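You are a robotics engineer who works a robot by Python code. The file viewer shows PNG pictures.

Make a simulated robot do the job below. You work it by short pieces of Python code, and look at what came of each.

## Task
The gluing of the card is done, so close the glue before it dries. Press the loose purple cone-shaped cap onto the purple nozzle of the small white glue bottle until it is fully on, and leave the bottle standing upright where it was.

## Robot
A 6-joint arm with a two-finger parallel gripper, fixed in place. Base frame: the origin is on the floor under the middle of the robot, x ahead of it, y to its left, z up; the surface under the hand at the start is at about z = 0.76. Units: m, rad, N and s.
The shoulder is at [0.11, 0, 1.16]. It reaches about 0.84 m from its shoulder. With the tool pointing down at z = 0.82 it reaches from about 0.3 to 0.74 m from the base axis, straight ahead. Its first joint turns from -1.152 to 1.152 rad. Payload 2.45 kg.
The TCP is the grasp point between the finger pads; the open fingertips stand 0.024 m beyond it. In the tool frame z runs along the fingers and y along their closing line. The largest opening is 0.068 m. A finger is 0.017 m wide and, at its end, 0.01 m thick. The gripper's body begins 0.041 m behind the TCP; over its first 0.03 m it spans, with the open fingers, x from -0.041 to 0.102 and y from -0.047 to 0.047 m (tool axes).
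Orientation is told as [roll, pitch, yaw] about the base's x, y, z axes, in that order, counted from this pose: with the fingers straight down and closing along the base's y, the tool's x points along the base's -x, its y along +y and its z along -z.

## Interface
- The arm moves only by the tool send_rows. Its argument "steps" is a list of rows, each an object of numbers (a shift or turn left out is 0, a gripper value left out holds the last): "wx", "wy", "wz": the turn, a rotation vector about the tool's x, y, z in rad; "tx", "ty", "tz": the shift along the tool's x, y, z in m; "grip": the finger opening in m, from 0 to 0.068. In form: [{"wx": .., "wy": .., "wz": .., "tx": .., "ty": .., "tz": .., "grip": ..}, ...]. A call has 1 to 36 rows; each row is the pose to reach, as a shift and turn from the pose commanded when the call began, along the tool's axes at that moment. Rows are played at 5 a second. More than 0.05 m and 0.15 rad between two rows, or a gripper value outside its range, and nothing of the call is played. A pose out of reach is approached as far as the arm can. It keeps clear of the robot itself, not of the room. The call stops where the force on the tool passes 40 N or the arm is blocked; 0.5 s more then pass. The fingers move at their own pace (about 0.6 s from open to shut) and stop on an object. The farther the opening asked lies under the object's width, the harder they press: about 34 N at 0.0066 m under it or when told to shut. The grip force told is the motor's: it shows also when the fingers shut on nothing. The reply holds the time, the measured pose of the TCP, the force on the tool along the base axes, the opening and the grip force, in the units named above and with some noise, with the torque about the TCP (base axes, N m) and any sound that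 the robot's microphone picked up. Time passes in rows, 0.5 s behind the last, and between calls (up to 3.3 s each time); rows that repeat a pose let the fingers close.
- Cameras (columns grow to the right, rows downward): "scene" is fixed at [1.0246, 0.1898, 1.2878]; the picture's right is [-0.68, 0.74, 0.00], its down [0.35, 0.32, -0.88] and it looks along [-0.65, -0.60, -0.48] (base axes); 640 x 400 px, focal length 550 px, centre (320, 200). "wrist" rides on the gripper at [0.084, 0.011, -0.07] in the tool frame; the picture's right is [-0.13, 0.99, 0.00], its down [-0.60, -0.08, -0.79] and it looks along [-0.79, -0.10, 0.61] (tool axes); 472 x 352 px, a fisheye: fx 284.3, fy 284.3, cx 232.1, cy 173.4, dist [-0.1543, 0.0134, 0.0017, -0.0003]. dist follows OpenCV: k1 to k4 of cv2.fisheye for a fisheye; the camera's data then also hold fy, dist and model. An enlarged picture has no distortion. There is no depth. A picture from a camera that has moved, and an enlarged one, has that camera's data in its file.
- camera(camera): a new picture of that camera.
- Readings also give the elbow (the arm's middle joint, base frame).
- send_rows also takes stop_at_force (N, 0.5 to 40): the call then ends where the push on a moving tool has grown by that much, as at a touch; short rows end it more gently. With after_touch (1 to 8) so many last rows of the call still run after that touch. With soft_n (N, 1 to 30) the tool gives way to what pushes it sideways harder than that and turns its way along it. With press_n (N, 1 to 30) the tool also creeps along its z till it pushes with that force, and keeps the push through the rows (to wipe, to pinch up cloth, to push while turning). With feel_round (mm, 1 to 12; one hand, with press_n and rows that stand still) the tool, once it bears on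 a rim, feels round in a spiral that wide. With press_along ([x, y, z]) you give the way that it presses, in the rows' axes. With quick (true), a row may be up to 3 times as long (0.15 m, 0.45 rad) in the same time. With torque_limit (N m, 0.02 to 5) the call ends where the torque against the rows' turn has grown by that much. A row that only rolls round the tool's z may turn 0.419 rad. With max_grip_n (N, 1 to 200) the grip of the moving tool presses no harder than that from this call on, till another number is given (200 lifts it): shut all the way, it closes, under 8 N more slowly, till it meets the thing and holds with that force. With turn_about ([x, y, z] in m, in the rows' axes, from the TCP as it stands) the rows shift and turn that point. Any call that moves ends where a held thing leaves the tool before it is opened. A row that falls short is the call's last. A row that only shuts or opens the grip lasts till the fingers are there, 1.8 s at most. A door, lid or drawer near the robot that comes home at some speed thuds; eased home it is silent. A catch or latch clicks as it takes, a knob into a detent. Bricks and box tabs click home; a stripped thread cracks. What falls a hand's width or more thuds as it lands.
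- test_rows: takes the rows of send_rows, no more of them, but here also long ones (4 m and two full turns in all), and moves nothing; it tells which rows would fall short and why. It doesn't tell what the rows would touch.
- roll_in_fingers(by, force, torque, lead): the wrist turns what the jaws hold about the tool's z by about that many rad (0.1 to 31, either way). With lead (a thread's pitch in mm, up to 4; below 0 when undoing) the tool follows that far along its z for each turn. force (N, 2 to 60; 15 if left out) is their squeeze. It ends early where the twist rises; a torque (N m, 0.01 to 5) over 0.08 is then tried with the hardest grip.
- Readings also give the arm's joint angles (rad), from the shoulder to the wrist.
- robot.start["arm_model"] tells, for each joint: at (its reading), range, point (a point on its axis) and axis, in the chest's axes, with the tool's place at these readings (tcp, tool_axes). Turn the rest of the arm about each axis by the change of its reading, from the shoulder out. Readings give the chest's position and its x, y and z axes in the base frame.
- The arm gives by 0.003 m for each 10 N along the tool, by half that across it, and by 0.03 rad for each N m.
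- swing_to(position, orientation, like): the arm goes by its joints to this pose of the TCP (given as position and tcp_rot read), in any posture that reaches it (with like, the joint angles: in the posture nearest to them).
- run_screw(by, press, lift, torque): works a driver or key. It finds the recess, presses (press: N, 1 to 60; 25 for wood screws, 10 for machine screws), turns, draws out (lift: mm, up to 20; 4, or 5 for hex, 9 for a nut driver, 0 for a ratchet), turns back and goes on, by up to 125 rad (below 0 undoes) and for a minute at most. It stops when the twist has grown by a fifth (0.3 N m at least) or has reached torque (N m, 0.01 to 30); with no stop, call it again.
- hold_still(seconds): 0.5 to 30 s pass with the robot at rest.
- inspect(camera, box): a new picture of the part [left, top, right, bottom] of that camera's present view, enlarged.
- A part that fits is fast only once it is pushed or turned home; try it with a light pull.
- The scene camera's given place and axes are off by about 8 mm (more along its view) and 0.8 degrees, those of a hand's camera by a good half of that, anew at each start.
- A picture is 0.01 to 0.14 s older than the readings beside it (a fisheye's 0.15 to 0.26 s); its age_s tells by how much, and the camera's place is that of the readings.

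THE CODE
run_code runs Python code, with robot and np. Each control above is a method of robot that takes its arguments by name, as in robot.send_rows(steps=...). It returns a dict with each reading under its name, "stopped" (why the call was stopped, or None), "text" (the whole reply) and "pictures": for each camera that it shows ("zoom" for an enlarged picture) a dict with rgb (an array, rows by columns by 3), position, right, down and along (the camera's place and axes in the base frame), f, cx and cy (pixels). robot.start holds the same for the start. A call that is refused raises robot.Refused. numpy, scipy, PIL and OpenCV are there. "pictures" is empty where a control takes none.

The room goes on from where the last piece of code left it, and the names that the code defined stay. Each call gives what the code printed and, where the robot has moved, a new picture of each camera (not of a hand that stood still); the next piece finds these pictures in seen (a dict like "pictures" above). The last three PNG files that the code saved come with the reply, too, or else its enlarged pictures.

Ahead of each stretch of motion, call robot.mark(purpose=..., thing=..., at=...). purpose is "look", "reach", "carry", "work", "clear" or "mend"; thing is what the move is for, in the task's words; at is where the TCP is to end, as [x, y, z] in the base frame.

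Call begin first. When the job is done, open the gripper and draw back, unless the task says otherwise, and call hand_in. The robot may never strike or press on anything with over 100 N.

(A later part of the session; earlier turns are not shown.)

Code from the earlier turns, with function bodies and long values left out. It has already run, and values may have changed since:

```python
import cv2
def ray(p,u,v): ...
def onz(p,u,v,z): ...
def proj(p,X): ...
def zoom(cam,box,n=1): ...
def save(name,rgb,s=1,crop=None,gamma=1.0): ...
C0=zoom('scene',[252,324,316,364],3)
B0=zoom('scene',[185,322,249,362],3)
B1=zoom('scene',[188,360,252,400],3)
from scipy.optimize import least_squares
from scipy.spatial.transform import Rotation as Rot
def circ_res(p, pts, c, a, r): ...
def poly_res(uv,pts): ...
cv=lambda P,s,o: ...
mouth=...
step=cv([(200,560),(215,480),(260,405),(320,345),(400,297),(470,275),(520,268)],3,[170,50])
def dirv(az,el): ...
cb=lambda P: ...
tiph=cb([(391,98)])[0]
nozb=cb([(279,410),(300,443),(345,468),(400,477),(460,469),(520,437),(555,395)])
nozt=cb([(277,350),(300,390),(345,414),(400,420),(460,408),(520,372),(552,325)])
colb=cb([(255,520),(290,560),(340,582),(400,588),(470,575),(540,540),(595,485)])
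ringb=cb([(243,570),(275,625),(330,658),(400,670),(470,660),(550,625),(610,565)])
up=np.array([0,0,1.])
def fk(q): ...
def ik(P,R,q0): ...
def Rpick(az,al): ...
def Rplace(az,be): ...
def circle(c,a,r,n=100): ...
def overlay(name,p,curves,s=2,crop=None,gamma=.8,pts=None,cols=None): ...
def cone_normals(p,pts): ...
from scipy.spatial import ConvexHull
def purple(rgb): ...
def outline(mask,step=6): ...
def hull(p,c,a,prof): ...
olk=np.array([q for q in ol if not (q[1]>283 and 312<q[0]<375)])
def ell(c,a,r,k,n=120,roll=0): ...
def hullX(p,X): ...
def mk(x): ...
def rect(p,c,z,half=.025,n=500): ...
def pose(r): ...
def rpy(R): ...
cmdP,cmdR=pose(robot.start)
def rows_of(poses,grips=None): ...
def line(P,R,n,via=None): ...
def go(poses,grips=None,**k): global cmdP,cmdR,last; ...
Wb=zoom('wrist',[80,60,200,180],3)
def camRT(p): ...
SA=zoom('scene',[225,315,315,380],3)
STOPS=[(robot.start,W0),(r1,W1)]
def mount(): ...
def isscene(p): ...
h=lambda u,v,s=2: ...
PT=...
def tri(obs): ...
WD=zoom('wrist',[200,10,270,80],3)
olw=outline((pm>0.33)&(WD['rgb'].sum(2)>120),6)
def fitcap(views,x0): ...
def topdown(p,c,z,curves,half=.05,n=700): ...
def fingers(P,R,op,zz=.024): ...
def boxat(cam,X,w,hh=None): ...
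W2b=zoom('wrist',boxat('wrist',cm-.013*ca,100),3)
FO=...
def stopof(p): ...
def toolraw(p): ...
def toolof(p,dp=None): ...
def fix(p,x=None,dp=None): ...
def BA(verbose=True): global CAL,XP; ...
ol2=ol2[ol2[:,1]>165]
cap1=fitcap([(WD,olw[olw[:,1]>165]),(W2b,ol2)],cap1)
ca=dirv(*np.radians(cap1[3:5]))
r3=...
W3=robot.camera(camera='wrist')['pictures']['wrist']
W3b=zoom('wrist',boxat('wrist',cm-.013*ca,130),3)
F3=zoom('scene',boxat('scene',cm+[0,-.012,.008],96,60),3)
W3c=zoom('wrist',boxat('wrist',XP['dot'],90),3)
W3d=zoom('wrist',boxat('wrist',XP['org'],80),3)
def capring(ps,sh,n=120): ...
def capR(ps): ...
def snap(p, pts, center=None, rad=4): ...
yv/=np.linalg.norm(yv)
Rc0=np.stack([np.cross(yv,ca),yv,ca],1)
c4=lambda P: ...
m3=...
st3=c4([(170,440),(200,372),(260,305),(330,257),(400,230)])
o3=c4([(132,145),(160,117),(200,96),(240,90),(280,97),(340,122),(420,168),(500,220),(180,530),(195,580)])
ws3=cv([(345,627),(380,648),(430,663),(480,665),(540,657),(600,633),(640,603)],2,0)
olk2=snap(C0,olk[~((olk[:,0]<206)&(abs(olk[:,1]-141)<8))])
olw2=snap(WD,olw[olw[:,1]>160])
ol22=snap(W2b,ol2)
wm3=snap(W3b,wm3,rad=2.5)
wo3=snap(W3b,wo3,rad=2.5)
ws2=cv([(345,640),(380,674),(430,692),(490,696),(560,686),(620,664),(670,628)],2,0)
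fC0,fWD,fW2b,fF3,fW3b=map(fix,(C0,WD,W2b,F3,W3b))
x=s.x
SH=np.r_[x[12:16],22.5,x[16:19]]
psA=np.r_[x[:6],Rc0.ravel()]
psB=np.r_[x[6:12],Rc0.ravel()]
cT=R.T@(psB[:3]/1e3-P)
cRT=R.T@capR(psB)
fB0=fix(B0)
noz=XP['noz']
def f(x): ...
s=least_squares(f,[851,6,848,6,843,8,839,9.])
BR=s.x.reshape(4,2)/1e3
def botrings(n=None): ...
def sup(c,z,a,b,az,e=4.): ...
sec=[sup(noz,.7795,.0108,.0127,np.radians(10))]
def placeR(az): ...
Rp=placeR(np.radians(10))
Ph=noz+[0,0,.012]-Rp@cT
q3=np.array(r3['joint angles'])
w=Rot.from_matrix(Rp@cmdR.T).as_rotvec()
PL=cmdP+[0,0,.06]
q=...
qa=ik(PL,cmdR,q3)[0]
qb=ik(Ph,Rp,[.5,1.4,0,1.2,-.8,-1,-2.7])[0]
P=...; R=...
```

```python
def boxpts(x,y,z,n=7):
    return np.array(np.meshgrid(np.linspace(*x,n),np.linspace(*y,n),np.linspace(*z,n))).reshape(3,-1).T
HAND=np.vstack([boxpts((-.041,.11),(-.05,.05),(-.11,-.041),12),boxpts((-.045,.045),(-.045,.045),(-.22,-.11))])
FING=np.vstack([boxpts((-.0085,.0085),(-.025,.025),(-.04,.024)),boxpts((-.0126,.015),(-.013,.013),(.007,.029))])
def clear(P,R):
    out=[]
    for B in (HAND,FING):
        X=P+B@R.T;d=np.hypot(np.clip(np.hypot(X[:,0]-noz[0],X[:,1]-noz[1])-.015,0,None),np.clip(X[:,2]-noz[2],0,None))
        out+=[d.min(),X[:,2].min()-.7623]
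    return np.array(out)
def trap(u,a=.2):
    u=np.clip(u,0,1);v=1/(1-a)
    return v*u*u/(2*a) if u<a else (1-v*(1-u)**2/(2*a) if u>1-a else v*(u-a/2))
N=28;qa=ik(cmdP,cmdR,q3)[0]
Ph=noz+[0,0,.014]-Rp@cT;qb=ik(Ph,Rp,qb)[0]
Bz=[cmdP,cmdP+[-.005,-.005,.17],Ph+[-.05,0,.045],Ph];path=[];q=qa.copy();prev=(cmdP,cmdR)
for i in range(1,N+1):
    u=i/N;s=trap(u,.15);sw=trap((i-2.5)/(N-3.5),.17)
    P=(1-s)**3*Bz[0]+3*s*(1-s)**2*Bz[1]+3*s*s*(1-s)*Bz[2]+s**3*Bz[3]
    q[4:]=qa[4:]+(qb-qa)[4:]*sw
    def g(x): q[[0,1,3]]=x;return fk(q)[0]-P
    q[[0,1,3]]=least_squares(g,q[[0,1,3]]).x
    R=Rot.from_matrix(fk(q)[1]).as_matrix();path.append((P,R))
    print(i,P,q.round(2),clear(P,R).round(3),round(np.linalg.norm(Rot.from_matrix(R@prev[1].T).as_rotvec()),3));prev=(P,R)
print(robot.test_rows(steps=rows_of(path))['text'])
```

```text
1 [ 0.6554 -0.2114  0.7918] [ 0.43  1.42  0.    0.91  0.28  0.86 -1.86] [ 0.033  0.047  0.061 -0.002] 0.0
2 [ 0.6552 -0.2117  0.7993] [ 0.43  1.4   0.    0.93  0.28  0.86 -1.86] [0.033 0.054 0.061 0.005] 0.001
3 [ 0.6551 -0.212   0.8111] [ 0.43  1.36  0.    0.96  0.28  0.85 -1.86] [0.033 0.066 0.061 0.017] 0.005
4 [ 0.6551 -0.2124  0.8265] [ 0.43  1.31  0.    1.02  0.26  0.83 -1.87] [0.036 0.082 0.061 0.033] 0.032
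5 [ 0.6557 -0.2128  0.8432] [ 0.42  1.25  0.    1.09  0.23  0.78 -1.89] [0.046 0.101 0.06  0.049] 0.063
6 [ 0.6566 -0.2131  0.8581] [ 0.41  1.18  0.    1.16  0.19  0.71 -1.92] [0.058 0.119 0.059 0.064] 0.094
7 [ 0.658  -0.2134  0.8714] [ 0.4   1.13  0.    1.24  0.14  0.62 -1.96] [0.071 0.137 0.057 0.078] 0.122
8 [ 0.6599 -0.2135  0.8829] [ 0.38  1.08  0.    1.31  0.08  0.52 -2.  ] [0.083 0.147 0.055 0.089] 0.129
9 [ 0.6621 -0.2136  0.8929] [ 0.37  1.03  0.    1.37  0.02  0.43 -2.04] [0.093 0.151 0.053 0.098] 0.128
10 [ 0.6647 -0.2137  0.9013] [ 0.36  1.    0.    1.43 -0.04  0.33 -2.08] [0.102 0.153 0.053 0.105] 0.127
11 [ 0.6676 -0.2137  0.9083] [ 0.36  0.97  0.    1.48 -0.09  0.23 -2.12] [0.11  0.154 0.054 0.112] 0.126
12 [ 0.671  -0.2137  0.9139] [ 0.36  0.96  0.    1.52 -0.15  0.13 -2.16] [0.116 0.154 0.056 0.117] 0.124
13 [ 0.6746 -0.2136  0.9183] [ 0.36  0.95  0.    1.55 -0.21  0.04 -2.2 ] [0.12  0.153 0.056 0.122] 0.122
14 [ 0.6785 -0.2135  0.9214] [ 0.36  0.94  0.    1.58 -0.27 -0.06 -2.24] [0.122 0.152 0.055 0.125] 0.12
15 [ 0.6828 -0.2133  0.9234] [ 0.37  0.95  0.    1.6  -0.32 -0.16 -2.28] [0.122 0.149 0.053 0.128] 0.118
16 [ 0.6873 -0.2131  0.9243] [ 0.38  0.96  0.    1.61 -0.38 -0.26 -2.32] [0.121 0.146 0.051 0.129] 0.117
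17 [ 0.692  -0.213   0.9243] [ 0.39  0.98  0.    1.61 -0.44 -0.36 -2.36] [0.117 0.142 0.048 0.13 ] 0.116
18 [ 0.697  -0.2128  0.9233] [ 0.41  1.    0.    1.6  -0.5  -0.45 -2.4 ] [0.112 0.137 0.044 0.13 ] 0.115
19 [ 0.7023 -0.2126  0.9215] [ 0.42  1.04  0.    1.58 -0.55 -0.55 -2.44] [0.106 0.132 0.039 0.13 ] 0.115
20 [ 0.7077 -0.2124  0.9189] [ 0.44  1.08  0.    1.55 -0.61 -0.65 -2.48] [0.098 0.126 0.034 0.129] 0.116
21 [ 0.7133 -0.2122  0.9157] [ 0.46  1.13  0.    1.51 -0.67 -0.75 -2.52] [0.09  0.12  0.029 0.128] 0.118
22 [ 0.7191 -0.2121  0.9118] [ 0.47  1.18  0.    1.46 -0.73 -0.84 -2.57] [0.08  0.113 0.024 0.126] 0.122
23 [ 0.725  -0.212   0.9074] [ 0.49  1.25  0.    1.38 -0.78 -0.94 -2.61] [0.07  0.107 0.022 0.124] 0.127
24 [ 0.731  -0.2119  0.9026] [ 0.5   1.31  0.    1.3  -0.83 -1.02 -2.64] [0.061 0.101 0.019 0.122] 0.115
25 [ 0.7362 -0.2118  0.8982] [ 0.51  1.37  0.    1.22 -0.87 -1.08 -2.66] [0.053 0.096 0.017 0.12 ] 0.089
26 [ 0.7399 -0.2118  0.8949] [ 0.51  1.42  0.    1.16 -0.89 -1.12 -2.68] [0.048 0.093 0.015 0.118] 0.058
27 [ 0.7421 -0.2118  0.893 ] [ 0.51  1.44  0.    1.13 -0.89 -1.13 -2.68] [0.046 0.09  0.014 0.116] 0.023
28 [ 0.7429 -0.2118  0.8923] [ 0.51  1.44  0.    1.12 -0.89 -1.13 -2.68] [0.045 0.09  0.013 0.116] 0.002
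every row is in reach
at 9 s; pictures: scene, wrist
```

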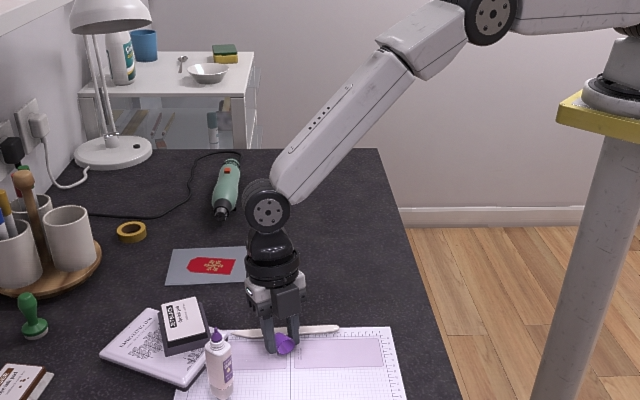

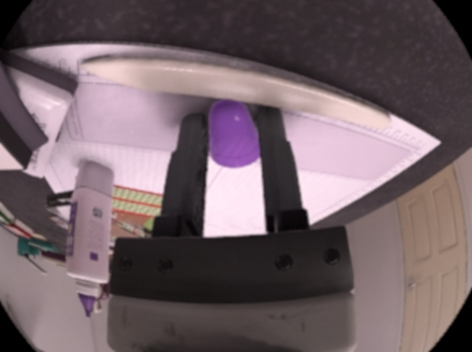

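```python
path[-1]=(Ph,Rp)
robot.mark(purpose='carry',thing='purple cone-shaped cap',at=Ph.tolist())
r4=go(path)
W4=robot.camera(camera='wrist')['pictures']['wrist'];STOPS.append((r4,W4))
def capnow(w):
    P,R=toolof(w);return np.r_[(P+R@cT)*1e3,0,0,0,(R@cRT).ravel()]
W4b=zoom('wrist',boxat('wrist',noz+[0,0,.012],150),3);F4=zoom('scene',boxat('scene',noz+[0,0,.008],128,80),3)
overlay('b.png',fix(W4b),capring(capnow(W4),SH)+botrings(),2,gamma=1.)
overlay('c.png',fix(F4),capring(capnow(W4),SH)+botrings(),2,gamma=.7)
```

```text
t: 14.6
position: [0.743, -0.2129, 0.8922]
tcp_rot: [-0.386, 1.518, 3.026]
contact_force: [-0.2, -0.7, 0.2]
torque: [-0.02, 0.02, 0.0]
gripper_width: 0.0226
grip_force: 19.7
joint angles: [0.513, 1.443, 0.0, 1.119, -0.897, -1.127, -2.677]
elbow: [0.3876, -0.1571, 1.1731]
joints allow a turn about the tool's z of: [5.585, -0.175]
chest position: [0.1106, -0.0, 1.1598]
chest axes: [[1.0, 0.0, 0.0], [0.0, 1.0, 0.0], [0.0, 0.0, 1.0]]
err mm [ 0.1392 -1.1079 -0.0767] rot [ 0.0023  0.0016 -0.0013]
at 15 s; pictures: scene, wrist, b.png, c.png
```

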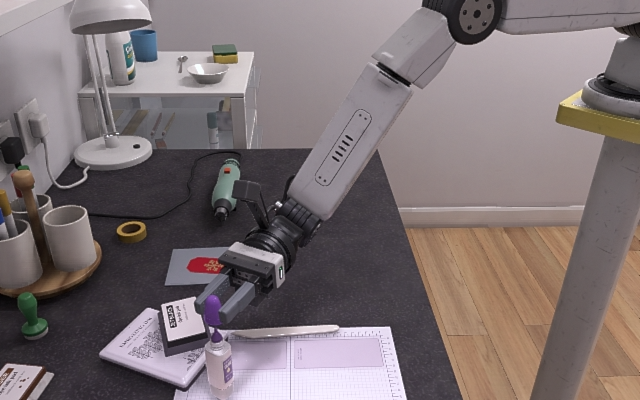

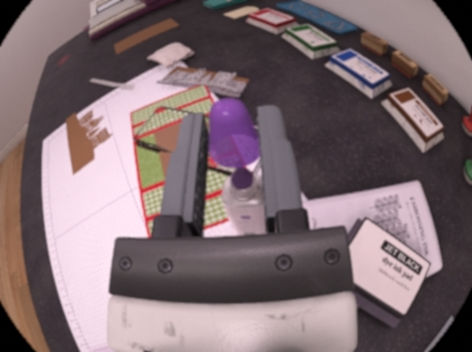

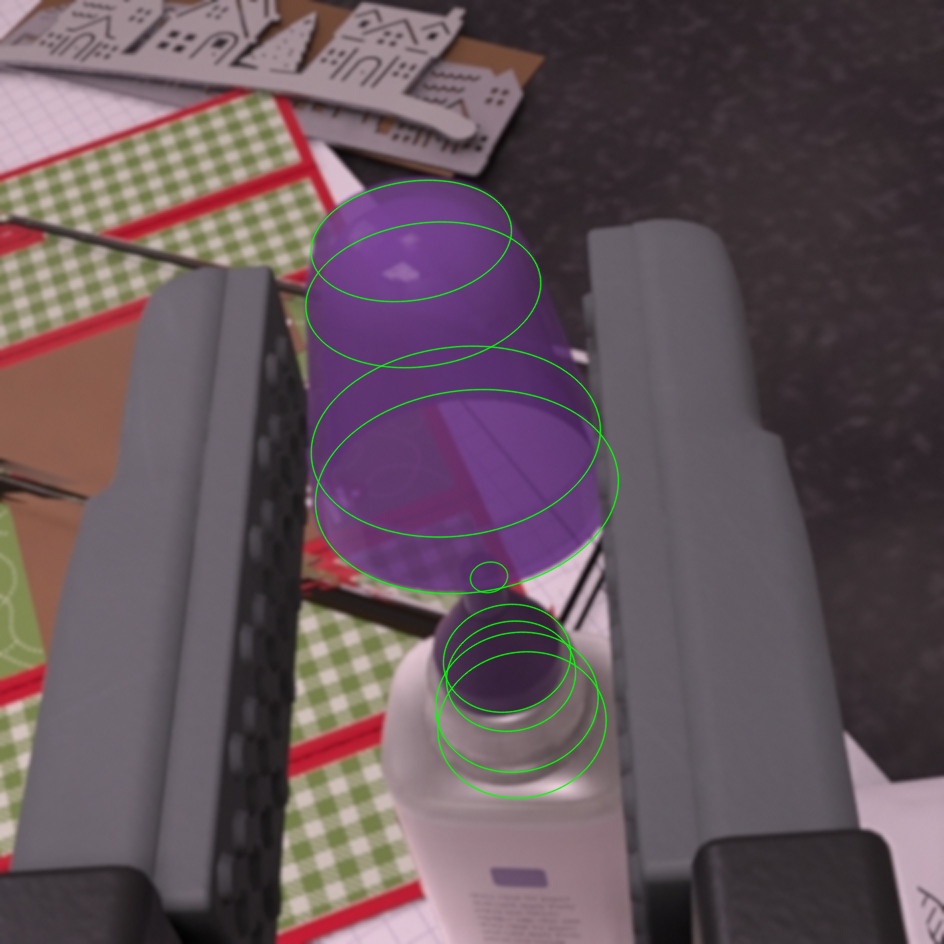

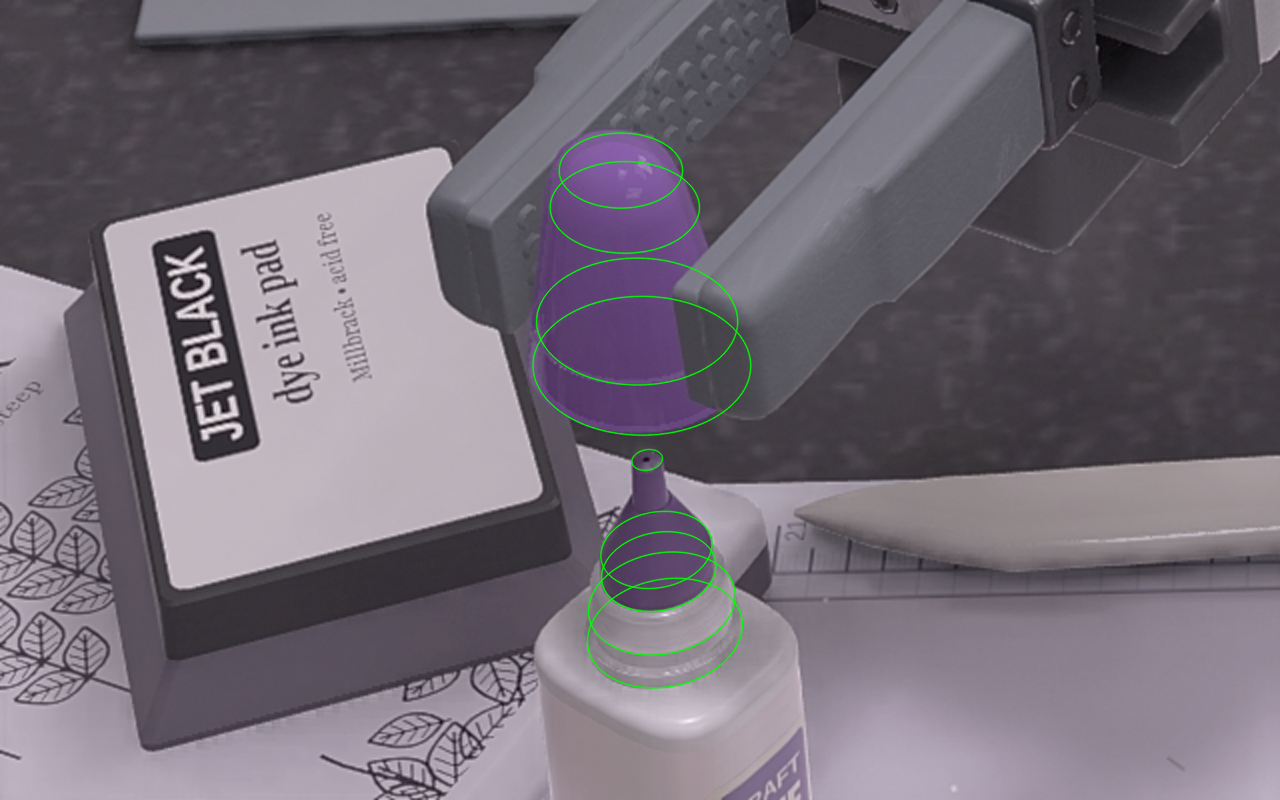

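```python
W4c=zoom('wrist',boxat('wrist',noz+[0,0,-.012],70),4);F4c=zoom('scene',boxat('scene',noz+[0,0,.024],80,50),4)
W4d=zoom('wrist',[335,205,440,320],3)
save('a.png',W4c['rgb'],2,gamma=.7);save('b.png',F4c['rgb'],2,gamma=.6);save('c.png',W4d['rgb'],2)
```

```text
at 15 s; pictures: a.png, b.png, c.png
```

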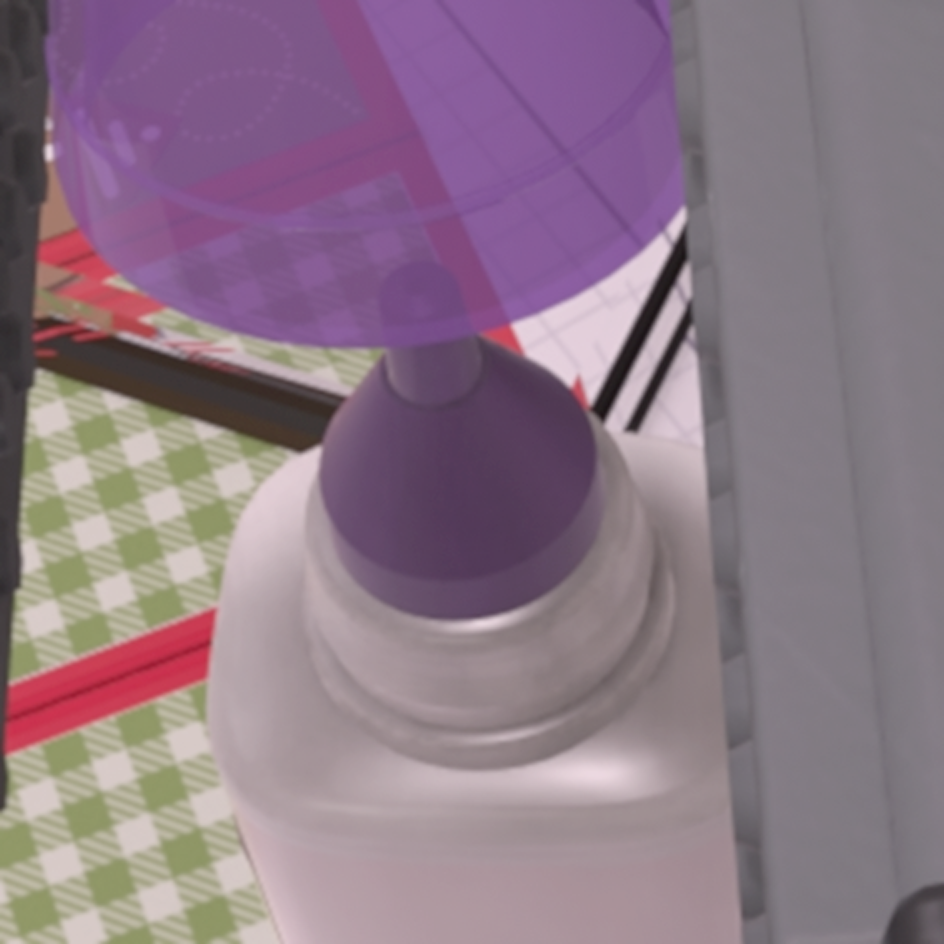

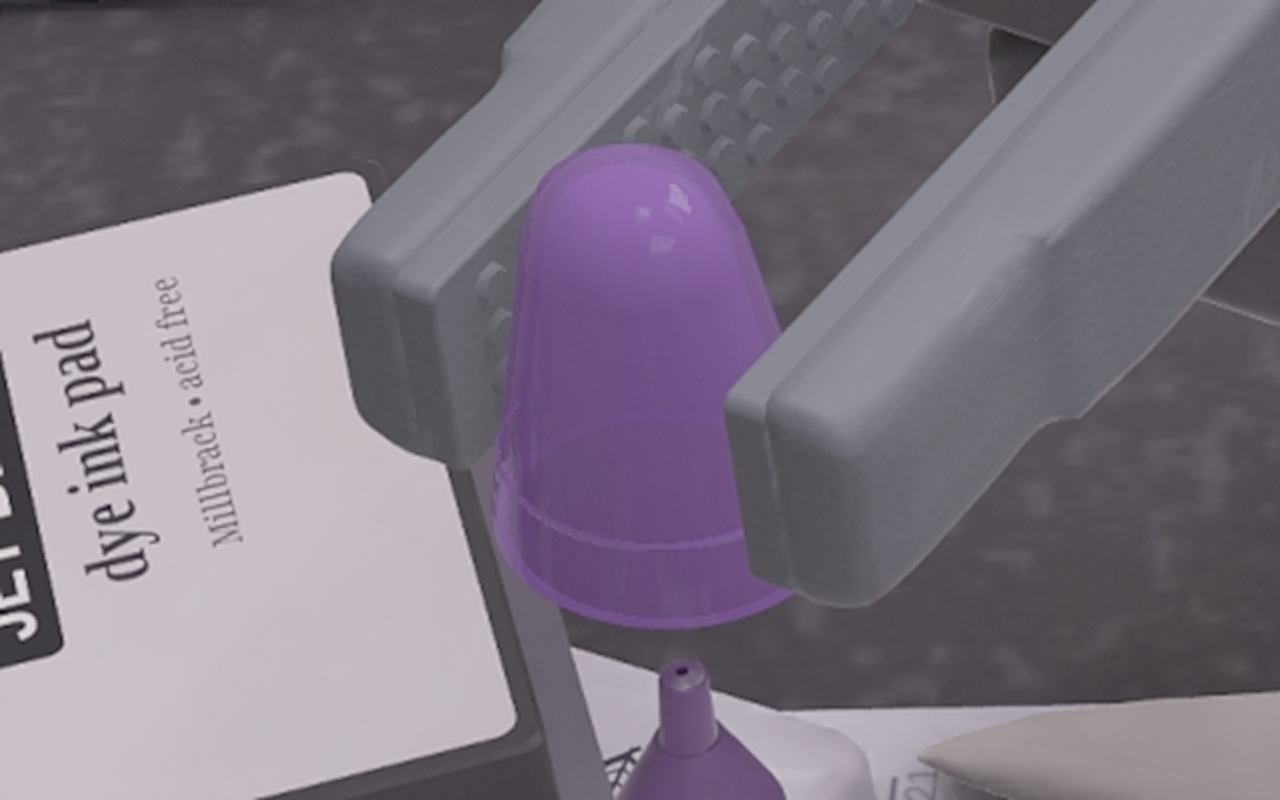

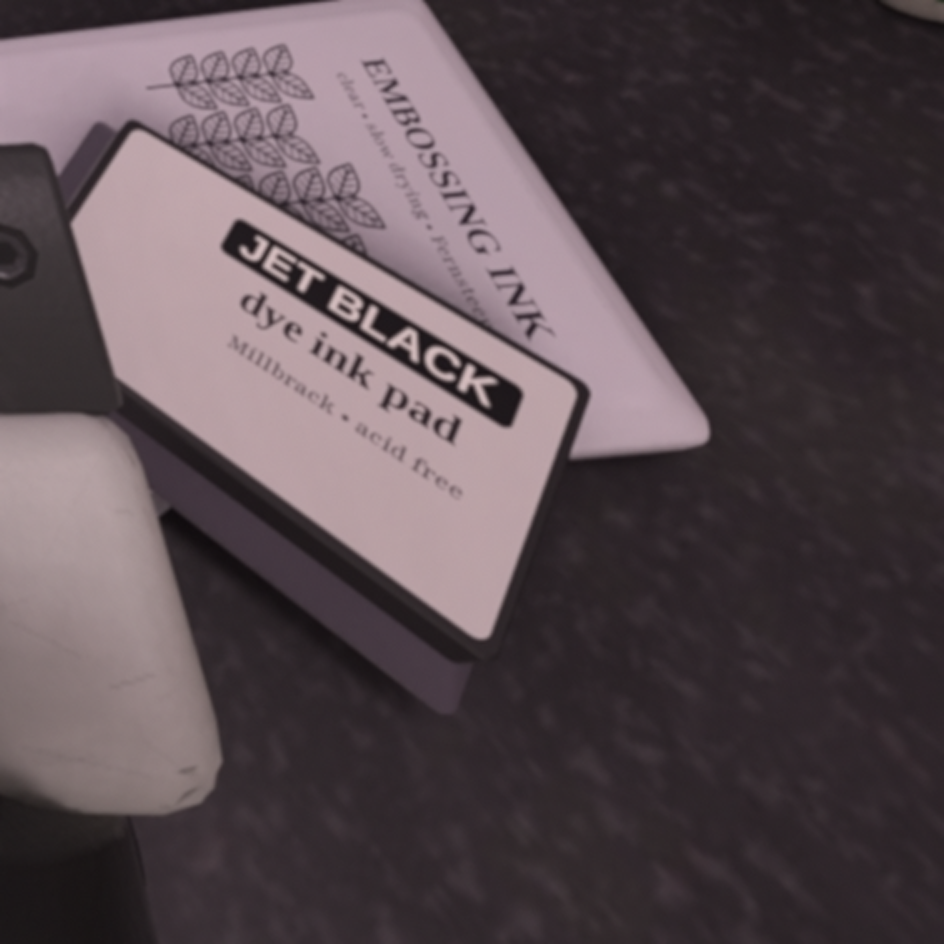

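```python
PT['noz'][1].extend([(W4c,h(421,297)),(F4c,h(682,671))])
PT['bullet']=(None,[(F4c,h(197,402)),(W4d,h(345,418))])
FO+=[(F4c,W4,.0226,1,1,h(435,300),3),(F4c,W4,.0226,1,-1,h(724,402),3),(F4c,W4,.0226,-1,-1,h(751,574),3),(W4b,W4,.0226,1,1,h(587,230),1.5),(W4b,W4,.0226,1,-1,h(271,266),1.5)]
BA(False)
c2=lambda P:cv(P,2,0)
fF4,fW4c,fW4b,fB0=map(fix,(F4c,W4c,W4b,B0))
wnt=c2([(321,475),(335,525),(380,565),(440,581),(500,573),(560,535),(596,465)])
wnb=c2([(338,550),(365,590),(410,613),(460,619),(510,610),(560,580),(598,525)])
wrb=c2([(330,695),(380,742),(430,764),(480,770),(540,760),(600,725),(650,673),(674,600)])
def f(x):
    n=x[:3]/1e3;r=[proj(fB0,n)[0]-tiph,proj(fW4c,n)[0]-h(421,297)]
    for i,(A,B) in enumerate(((nozt,wnt),(nozb,wnb),(colb,None),(ringb,wrb))):
        c=np.array([n[0],n[1],x[3+2*i]/1e3]);r.append(circ_res(fB0,A,c,up,x[4+2*i]/1e3))
        if B is not None: r.append(circ_res(fW4c,B,c,up,x[4+2*i]/1e3))
    return np.concatenate(r)
s=least_squares(f,np.r_[noz,BR.ravel()]*1e3);print('bottle',s.x,s.fun.std());noz=s.x[:3]/1e3;BR=s.x[3:].reshape(4,2)/1e3
sm=c2([(497,540),(512,568),(545,597),(600,620),(660,629),(720,624),(770,609)])
sst=c2([(510,490),(545,518),(600,540),(660,548),(720,541)])
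so=c2([(497,470),(505,390),(515,300),(526,220),(545,178),(580,152),(630,143),(680,152),(715,178),(745,235),(775,315)])
wm=c2([(62,185),(90,245),(150,295),(230,331),(310,346),(380,346),(470,335),(550,308),(620,268),(675,218)])
wo=c2([(307,370),(306,300),(311,245),(330,211),(365,187),(420,178),(470,185),(510,214),(535,260),(565,335)])
wo=snap(W4b,wo,rad=2.5);so=snap(F4c,so,rad=2.5);sm=snap(F4c,sm,rad=2);wm=snap(W4c,wm,rad=2)
ps0=capnow(W4)
def f(x):
    sh=np.r_[x[6:10],22.5,x[10:13]];B=capring(np.r_[x[:6],ps0[6:]],sh)
    return np.concatenate([poly_res(proj(fF4,B[0]),sm),.7*poly_res(proj(fF4,B[1]),sst),poly_res(hullX(fF4,B),so),poly_res(proj(fW4c,B[0]),wm),1.5*poly_res(hullX(fW4b,B),wo),(sh-SH)/np.array([.01,.15,.3,.2,1,.3,.6,.5]),x[3:6]/4])
s=least_squares(f,np.r_[ps0[:3],.1,.1,.1,SH[:4],SH[5:]]);x=s.x;print(x,s.fun.std(),np.sqrt(np.diag(np.linalg.inv(s.jac.T@s.jac)))[:6])
ps4=np.r_[x[:6],ps0[6:]];SH4=np.r_[x[6:10],22.5,x[10:13]]
print('pred',ps0[:3],capR(ps0)[:,2],'fit axis',capR(ps4)[:,2],'minor',capR(ps4)[:,0],'offset to nozzle mm',ps4[:3]-noz*1e3)
P,R=toolof(W4);print('in tool',R.T@(ps4[:3]/1e3-P)*1e3,'tool-cmd',(P-cmdP)*1e3)
overlay('b.png',fW4b,capring(ps4,SH4)+botrings(),2,gamma=.8,pts=wo)
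overlay('c.png',fF4,capring(ps4,SH4)+botrings(),2,gamma=.7,pts=so)
```

```text
cal [ -3.11  -2.19 -10.37  -0.66   0.7   -0.5   -0.27  -0.85  -4.84  -0.34
  -0.15   0.18 762.53 761.78   7.84  23.95   0.87] 
sd [1.49 1.75 1.73 0.12 0.11 0.06 0.28 0.4  0.4  0.11 0.11 0.08 0.59 0.83
 0.13 0.35 0.09] rms 0.4611424642221206 max 1.494263987074305
[[ 0.06 -0.14  0.07 -0.03  0.   -0.08]
 [-0.41  0.2  -0.9   0.05  0.11  0.16]
 [ 0.6  -0.02  0.15 -0.   -0.02 -0.06]
 [-0.19  0.52  0.78 -0.02 -0.07 -0.01]
 [-0.08 -0.56 -0.18 -0.04  0.02  0.03]]
corner [ 0.5253 -0.1257  0.7625] [0.55 0.51 0.6 ]
org [ 0.5492 -0.1247  0.7625] [0.52 0.5  0.59]
t5 [ 0.5843 -0.1597  0.7625] [0.45 0.45 0.59]
t34 [ 0.5881 -0.0855  0.7626] [0.52 0.56 0.59]
dot [ 0.7061 -0.2242  0.7625] [0.44 0.42 0.59]
dash [ 0.6834 -0.2062  0.7625] [0.42 0.42 0.59]
ftip [ 0.6878 -0.2778  0.7657] [0.45 0.44 0.63]
noz [ 0.7597 -0.2069  0.8652] [0.46 0.46 0.46]
c1 [ 0.6218 -0.5099  0.7618] [1.01 1.18 0.83]
c2 [ 0.5295 -0.4254  0.7618] [0.91 0.94 0.83]
c3 [ 0.5957 -0.352   0.7618] [0.82 0.86 0.83]
c4 [ 0.6874 -0.4351  0.7618] [0.89 1.04 0.83]
speck [ 0.6632 -0.1613  0.7625] [0.42 0.45 0.59]
dot2 [ 0.6952 -0.2627  0.7626] [0.44 0.42 0.59]
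bullet [ 0.7242 -0.3257  0.7977] [0.49 0.69 0.8 ]
bottle [ 760.0056 -206.6437  865.0783  851.9694    6.1885  848.612     6.2374
  843.8144    8.2071  839.3243    8.7105] 0.951016316605807
[ 758.8848 -207.542   878.5497    0.1724    0.6195    1.6148    0.8513
   12.9525    6.421    11.8744    8.5421   27.8816    6.8779] 1.050058135970149 [0.0602 0.0736 0.1278 0.255  0.2557 1.393 ]
pred [ 758.9672 -207.548   878.3824] [-0.0028  0.0023 -1.    ] fit axis [-0.0137  0.0051 -0.9999] minor [ 0.9796  0.2007 -0.0124] offset to nozzle mm [-1.1209 -0.8982 13.4714]
in tool [-12.4128   0.1806  17.9031] tool-cmd [-0.5848 -0.4465 -0.4334]
at 15 s; pictures: b.png, c.png
```

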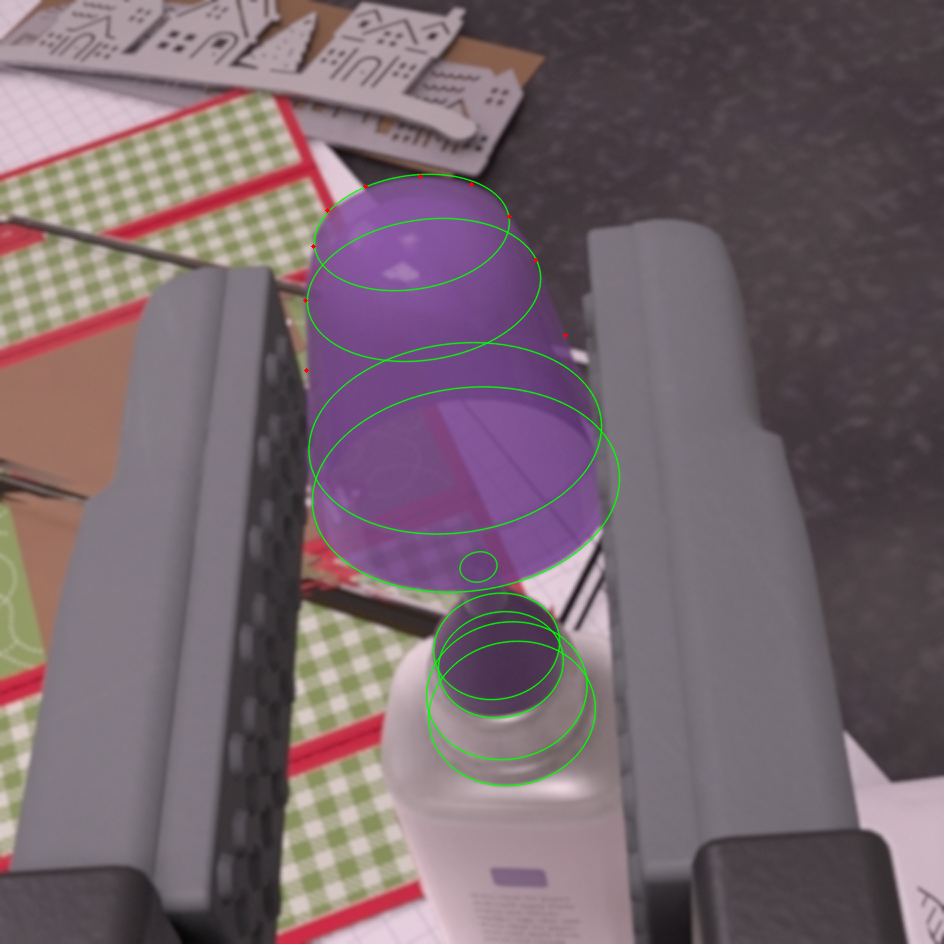

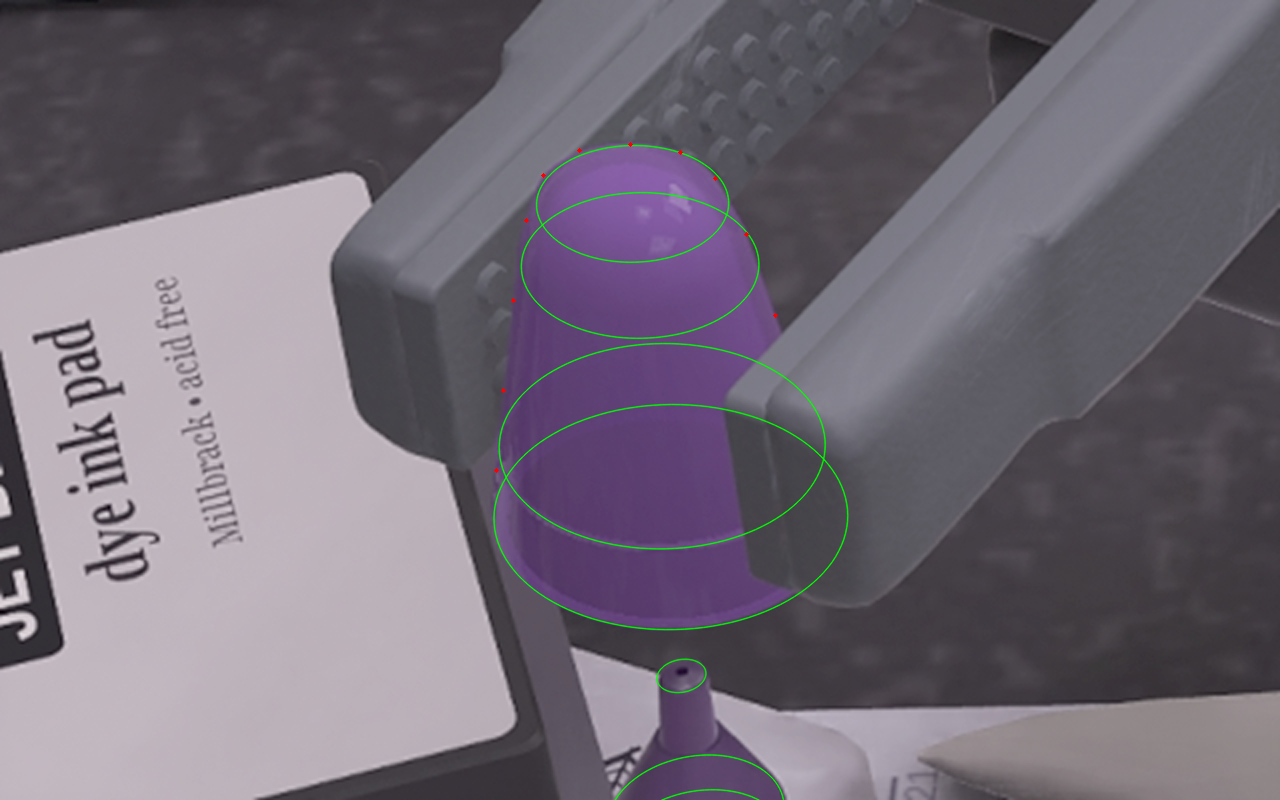

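```python
cT=np.array([-.01245,.0002,.0179])
a4=capR(ps4)[:,2];dR=Rot.from_rotvec(.7*np.cross(a4,-up)).as_matrix();Rq=dR@cmdR
M0=cmdP+cmdR@cT;zoff=M0[2]-ps4[2]/1e3      # commanded mouth place; zoff = commanded minus true height
Mxy=M0[:2]+[.0010,.0008]
zs_=[.8770,.8735,.8690,.8645,.8600,.8560,.8528,.8505]+list(np.arange(.8490,.8379,-.001))
path=[]
for i,z in enumerate(zs_):
    u=min(1,(i+1)/3);R=Rot.from_rotvec(u*.7*np.cross(a4,-up)).as_matrix()@cmdR
    path.append((np.r_[M0[:2]+(Mxy-M0[:2])*u,z+zoff]-R@cT,R))
robot.mark(purpose='carry',thing='purple cone-shaped cap',at=path[-1][0].tolist())
r5=go(path,stop_at_force=3)
def look(r):
    w=robot.camera(camera='wrist')['pictures']['wrist'];STOPS.append((r,w))
    a=zoom('wrist',[165,80,315,230],3);b=zoom('scene',[178,312,258,362],4)
    ps=capnow(w);print('mouth',ps[:3],'axis',capR(ps)[:,2])
    overlay('b.png',fix(a),capring(ps,SH4)[::3]+botrings()[-1:],2,gamma=.8)
    overlay('c.png',fix(b),capring(ps,SH4)[::3]+botrings()[-1:],2,gamma=.7)
    return w,a,b
W5,W5b,F5=look(r5)
```

```text
t: 19.1
position: [0.744, -0.2109, 0.8546]
tcp_rot: [-0.262, 1.526, -3.135]
contact_force: [-0.4, 0.2, 0.5]
torque: [0.01, -0.02, 0.01]
gripper_width: 0.0226
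grip_force: 20.0
joint angles: [0.51, 1.567, 0.0, 0.988, -0.892, -1.126, -2.683]
elbow: [0.3847, -0.1566, 1.1336]
joints allow a turn about the tool's z of: [5.585, -0.175]
chest position: [0.1106, -0.0, 1.1598]
chest axes: [[1.0, 0.0, 0.0], [0.0, 1.0, 0.0], [0.0, 0.0, 1.0]]
stopped in row 20: the force on the tool changed by as much as was asked; the commanded pose now lies on the row's line, as far along as the tool got
err mm [0.2661 0.0452 3.0169] rot [-0.0006  0.0036 -0.003 ]
mouth [ 761.233  -205.7213  842.4137] axis [ 0.0076 -0.0021 -1.    ]
at 19 s; pictures: scene, wrist, b.png, c.png
```

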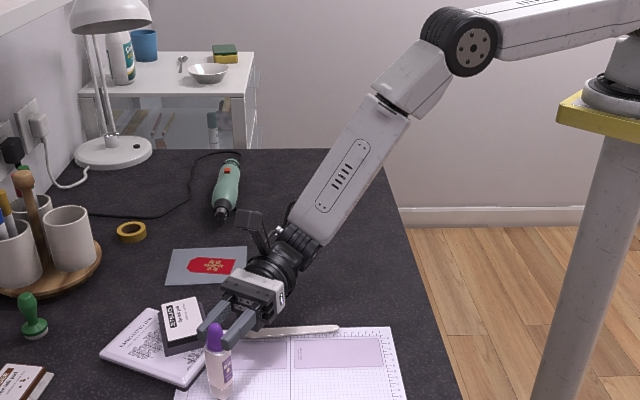

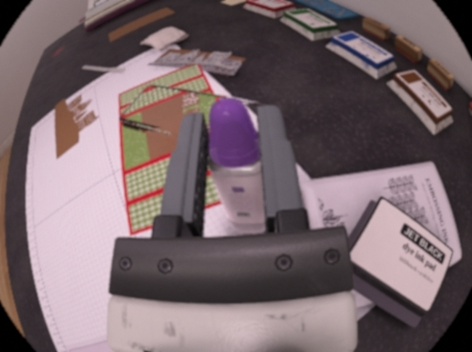

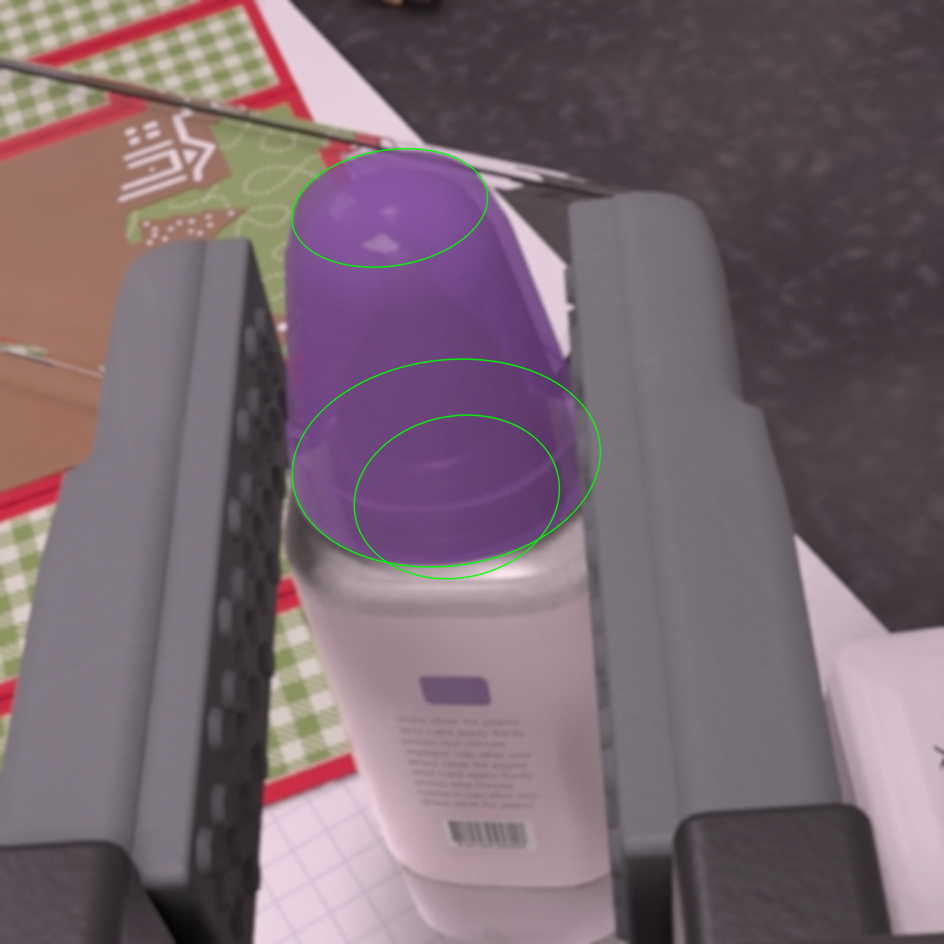

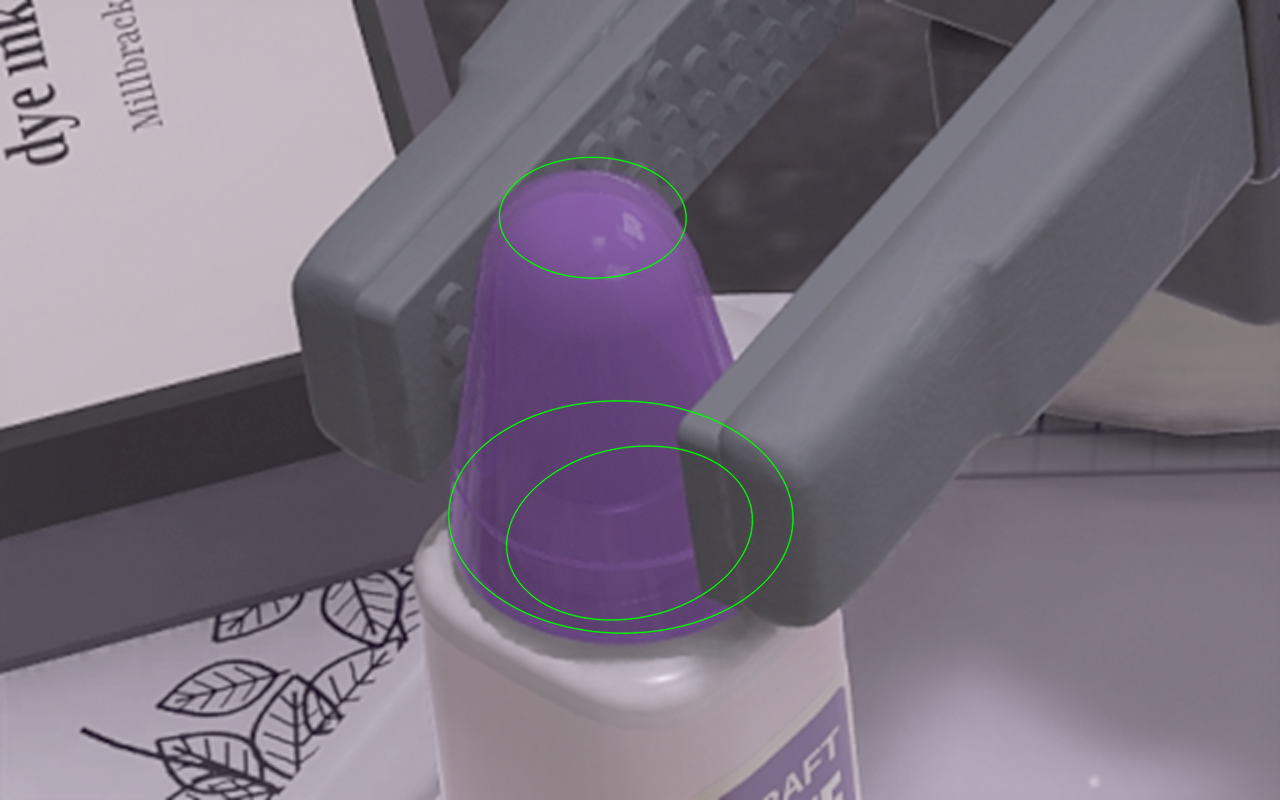

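```python
def shift(A,B,box,m=25):
    l,t,r,b=box;ga=cv2.cvtColor(A['rgb'],cv2.COLOR_RGB2GRAY);gb=cv2.copyMakeBorder(cv2.cvtColor(B['rgb'],cv2.COLOR_RGB2GRAY),m,m,m,m,cv2.BORDER_REPLICATE)
    res=cv2.matchTemplate(gb[t:b+2*m,l:r+2*m],ga[t:b,l:r],cv2.TM_CCOEFF_NORMED);res=cv2.resize(res,None,fx=8,fy=8,interpolation=cv2.INTER_CUBIC)
    j,i=np.unravel_index(res.argmax(),res.shape);return (np.array([i,j])+.5)/8-.5-m,res.max()
def botcheck():
    B=zoom('scene',[188,360,252,400],3);print('bottle label shift px (8 px/mm)',shift(B1,B,(365,30,435,200)));return B
B5=botcheck()
def capfit(F,ps,rim,top):
    f_=fix(F)
    def f(x):
        B=capring(np.r_[x,ps[3:]],SH4);o,d=ray(f_,320,200)
        return np.r_[poly_res(proj(f_,B[0]),rim),poly_res(hullX(f_,B),top),((x[:2]-noz[:2]*1e3)@d[:2])*20]
    s=least_squares(f,ps[:3]);print('cap mouth',s.x,'off',s.x[:2]-noz[:2]*1e3,s.fun.std());return s.x
rim5=snap(F5,c2([(466,582),(500,612),(550,634),(610,644),(670,640),(720,625)]),rad=2.5)
top5=snap(F5,c2([(465,370),(475,280),(497,210),(530,180),(580,169),(630,177),(665,200)]),rad=2.5)
capfit(F5,capnow(W5),rim5,top5)
print('fk mouth',fk(r5['joint angles'])[0]+fk(r5['joint angles'])[1]@cT, fk(r4['joint angles'])[0]+fk(r4['joint angles'])[1]@cT,ps4[:3])
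save('a.png',np.hstack([B1['rgb'][:,150:500],B5['rgb'][:,150:500]]),2,gamma=.8)
```

```text
bottle label shift px (8 px/mm) (array([-3.6875,  1.6875]), np.float32(0.96682394))
cap mouth [ 760.8306 -207.2137  840.0612] off [ 0.825 -0.57 ] 0.8289264174222165
fk mouth [ 0.7609 -0.2074  0.8412] [ 0.7591 -0.2079  0.8779] [ 758.8848 -207.542   878.5497]
at 19 s; pictures: a.png
```

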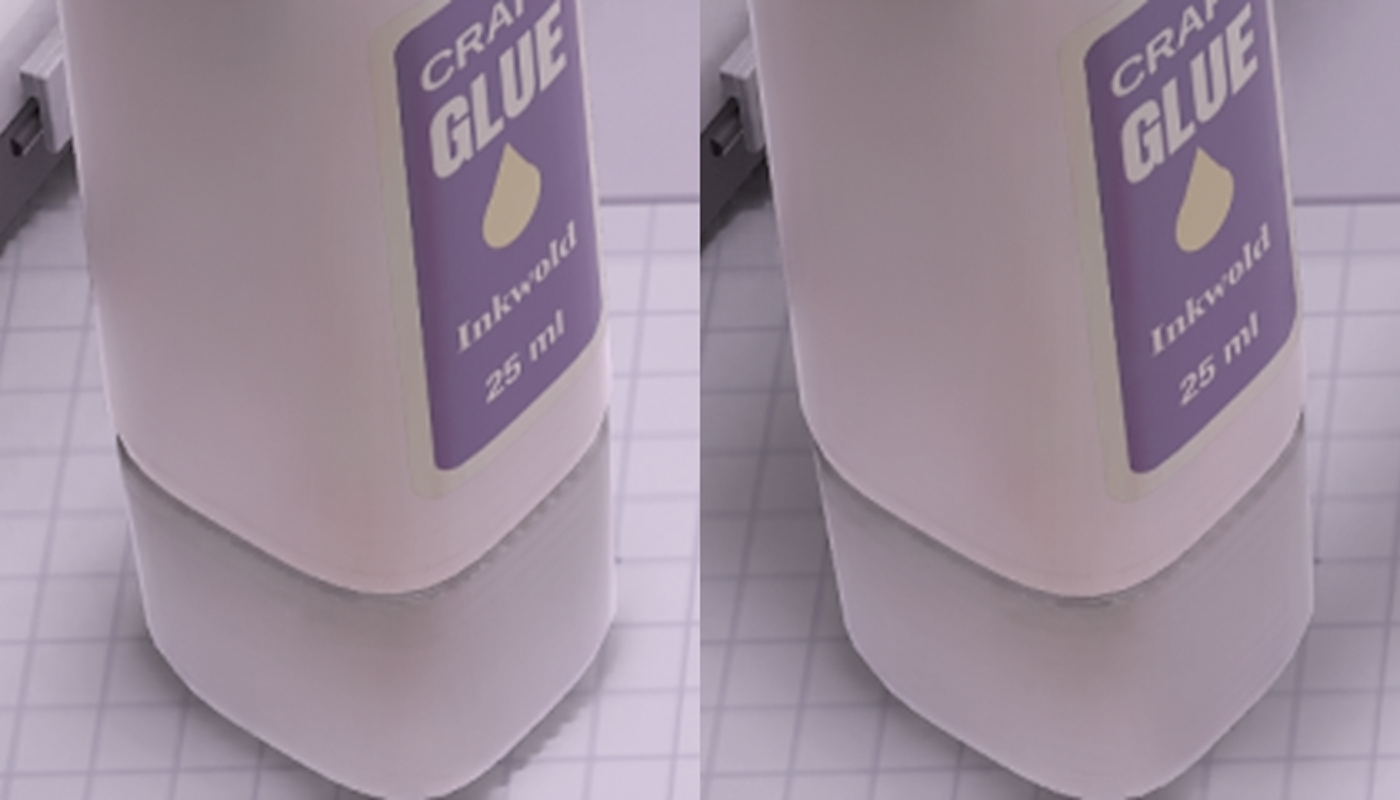

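```python
cmdR=Rq;cmdP=np.r_[path[-1][0][:2],r5['position'][2]];Pt=cmdP.copy()
cor=np.array([-.0010,.00025,0])
pp=[(Pt+cor*min(1,(i+1)/2)-up*d,Rq) for i,d in enumerate([.0001,.0004,.0010,.0016,.0022,.0028,.0033,.0037,.0040])]
robot.mark(purpose='work',thing='purple cone-shaped cap',at=pp[-1][0].tolist())
r6=go(pp,stop_at_force=24)
W6,W6b,F6=look(r6);B6=botcheck()
print('cap shift',shift(F5,F6,(235,75,335,160),35),'finger shift',shift(F5,F6,(335,150,520,320),35),'bottle shift',shift(F5,F6,(370,335,440,395),35))
```

```text
t: 21.0
position: [0.7415, -0.2104, 0.854]
tcp_rot: [-0.251, 1.534, -3.122]
contact_force: [-0.4, -0.4, 6.2]
torque: [-0.03, -0.1, 0.04]
gripper_width: 0.0226
grip_force: 20.7
joint angles: [0.51, 1.573, 0.0, 0.988, -0.887, -1.138, -2.691]
elbow: [0.3855, -0.1555, 1.1318]
joints allow a turn about the tool's z of: [5.585, -0.175]
chest position: [0.1105, -0.0, 1.1598]
chest axes: [[1.0, 0.0, 0.0001], [0.0, 1.0, 0.0], [-0.0001, 0.0, 1.0]]
err mm [-1.2339  0.2952  3.4   ] rot [-0.0009 -0.0044 -0.001 ]
mouth [ 759.7633 -206.8395  841.8766] axis [ 0.0167 -0.0038 -0.9999]
bottle label shift px (8 px/mm) (array([-0.8125,  1.4375]), np.float32(0.9945827))
cap shift (array([ 8.8125, -2.4375]), np.float32(0.9922258)) finger shift (array([ 8.3125, -1.8125]), np.float32(0.9836816)) bottle shift (array([ 2.9375, -0.4375]), np.float32(0.9942385))
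at 21 s; pictures: scene, wrist, b.png, c.png
```

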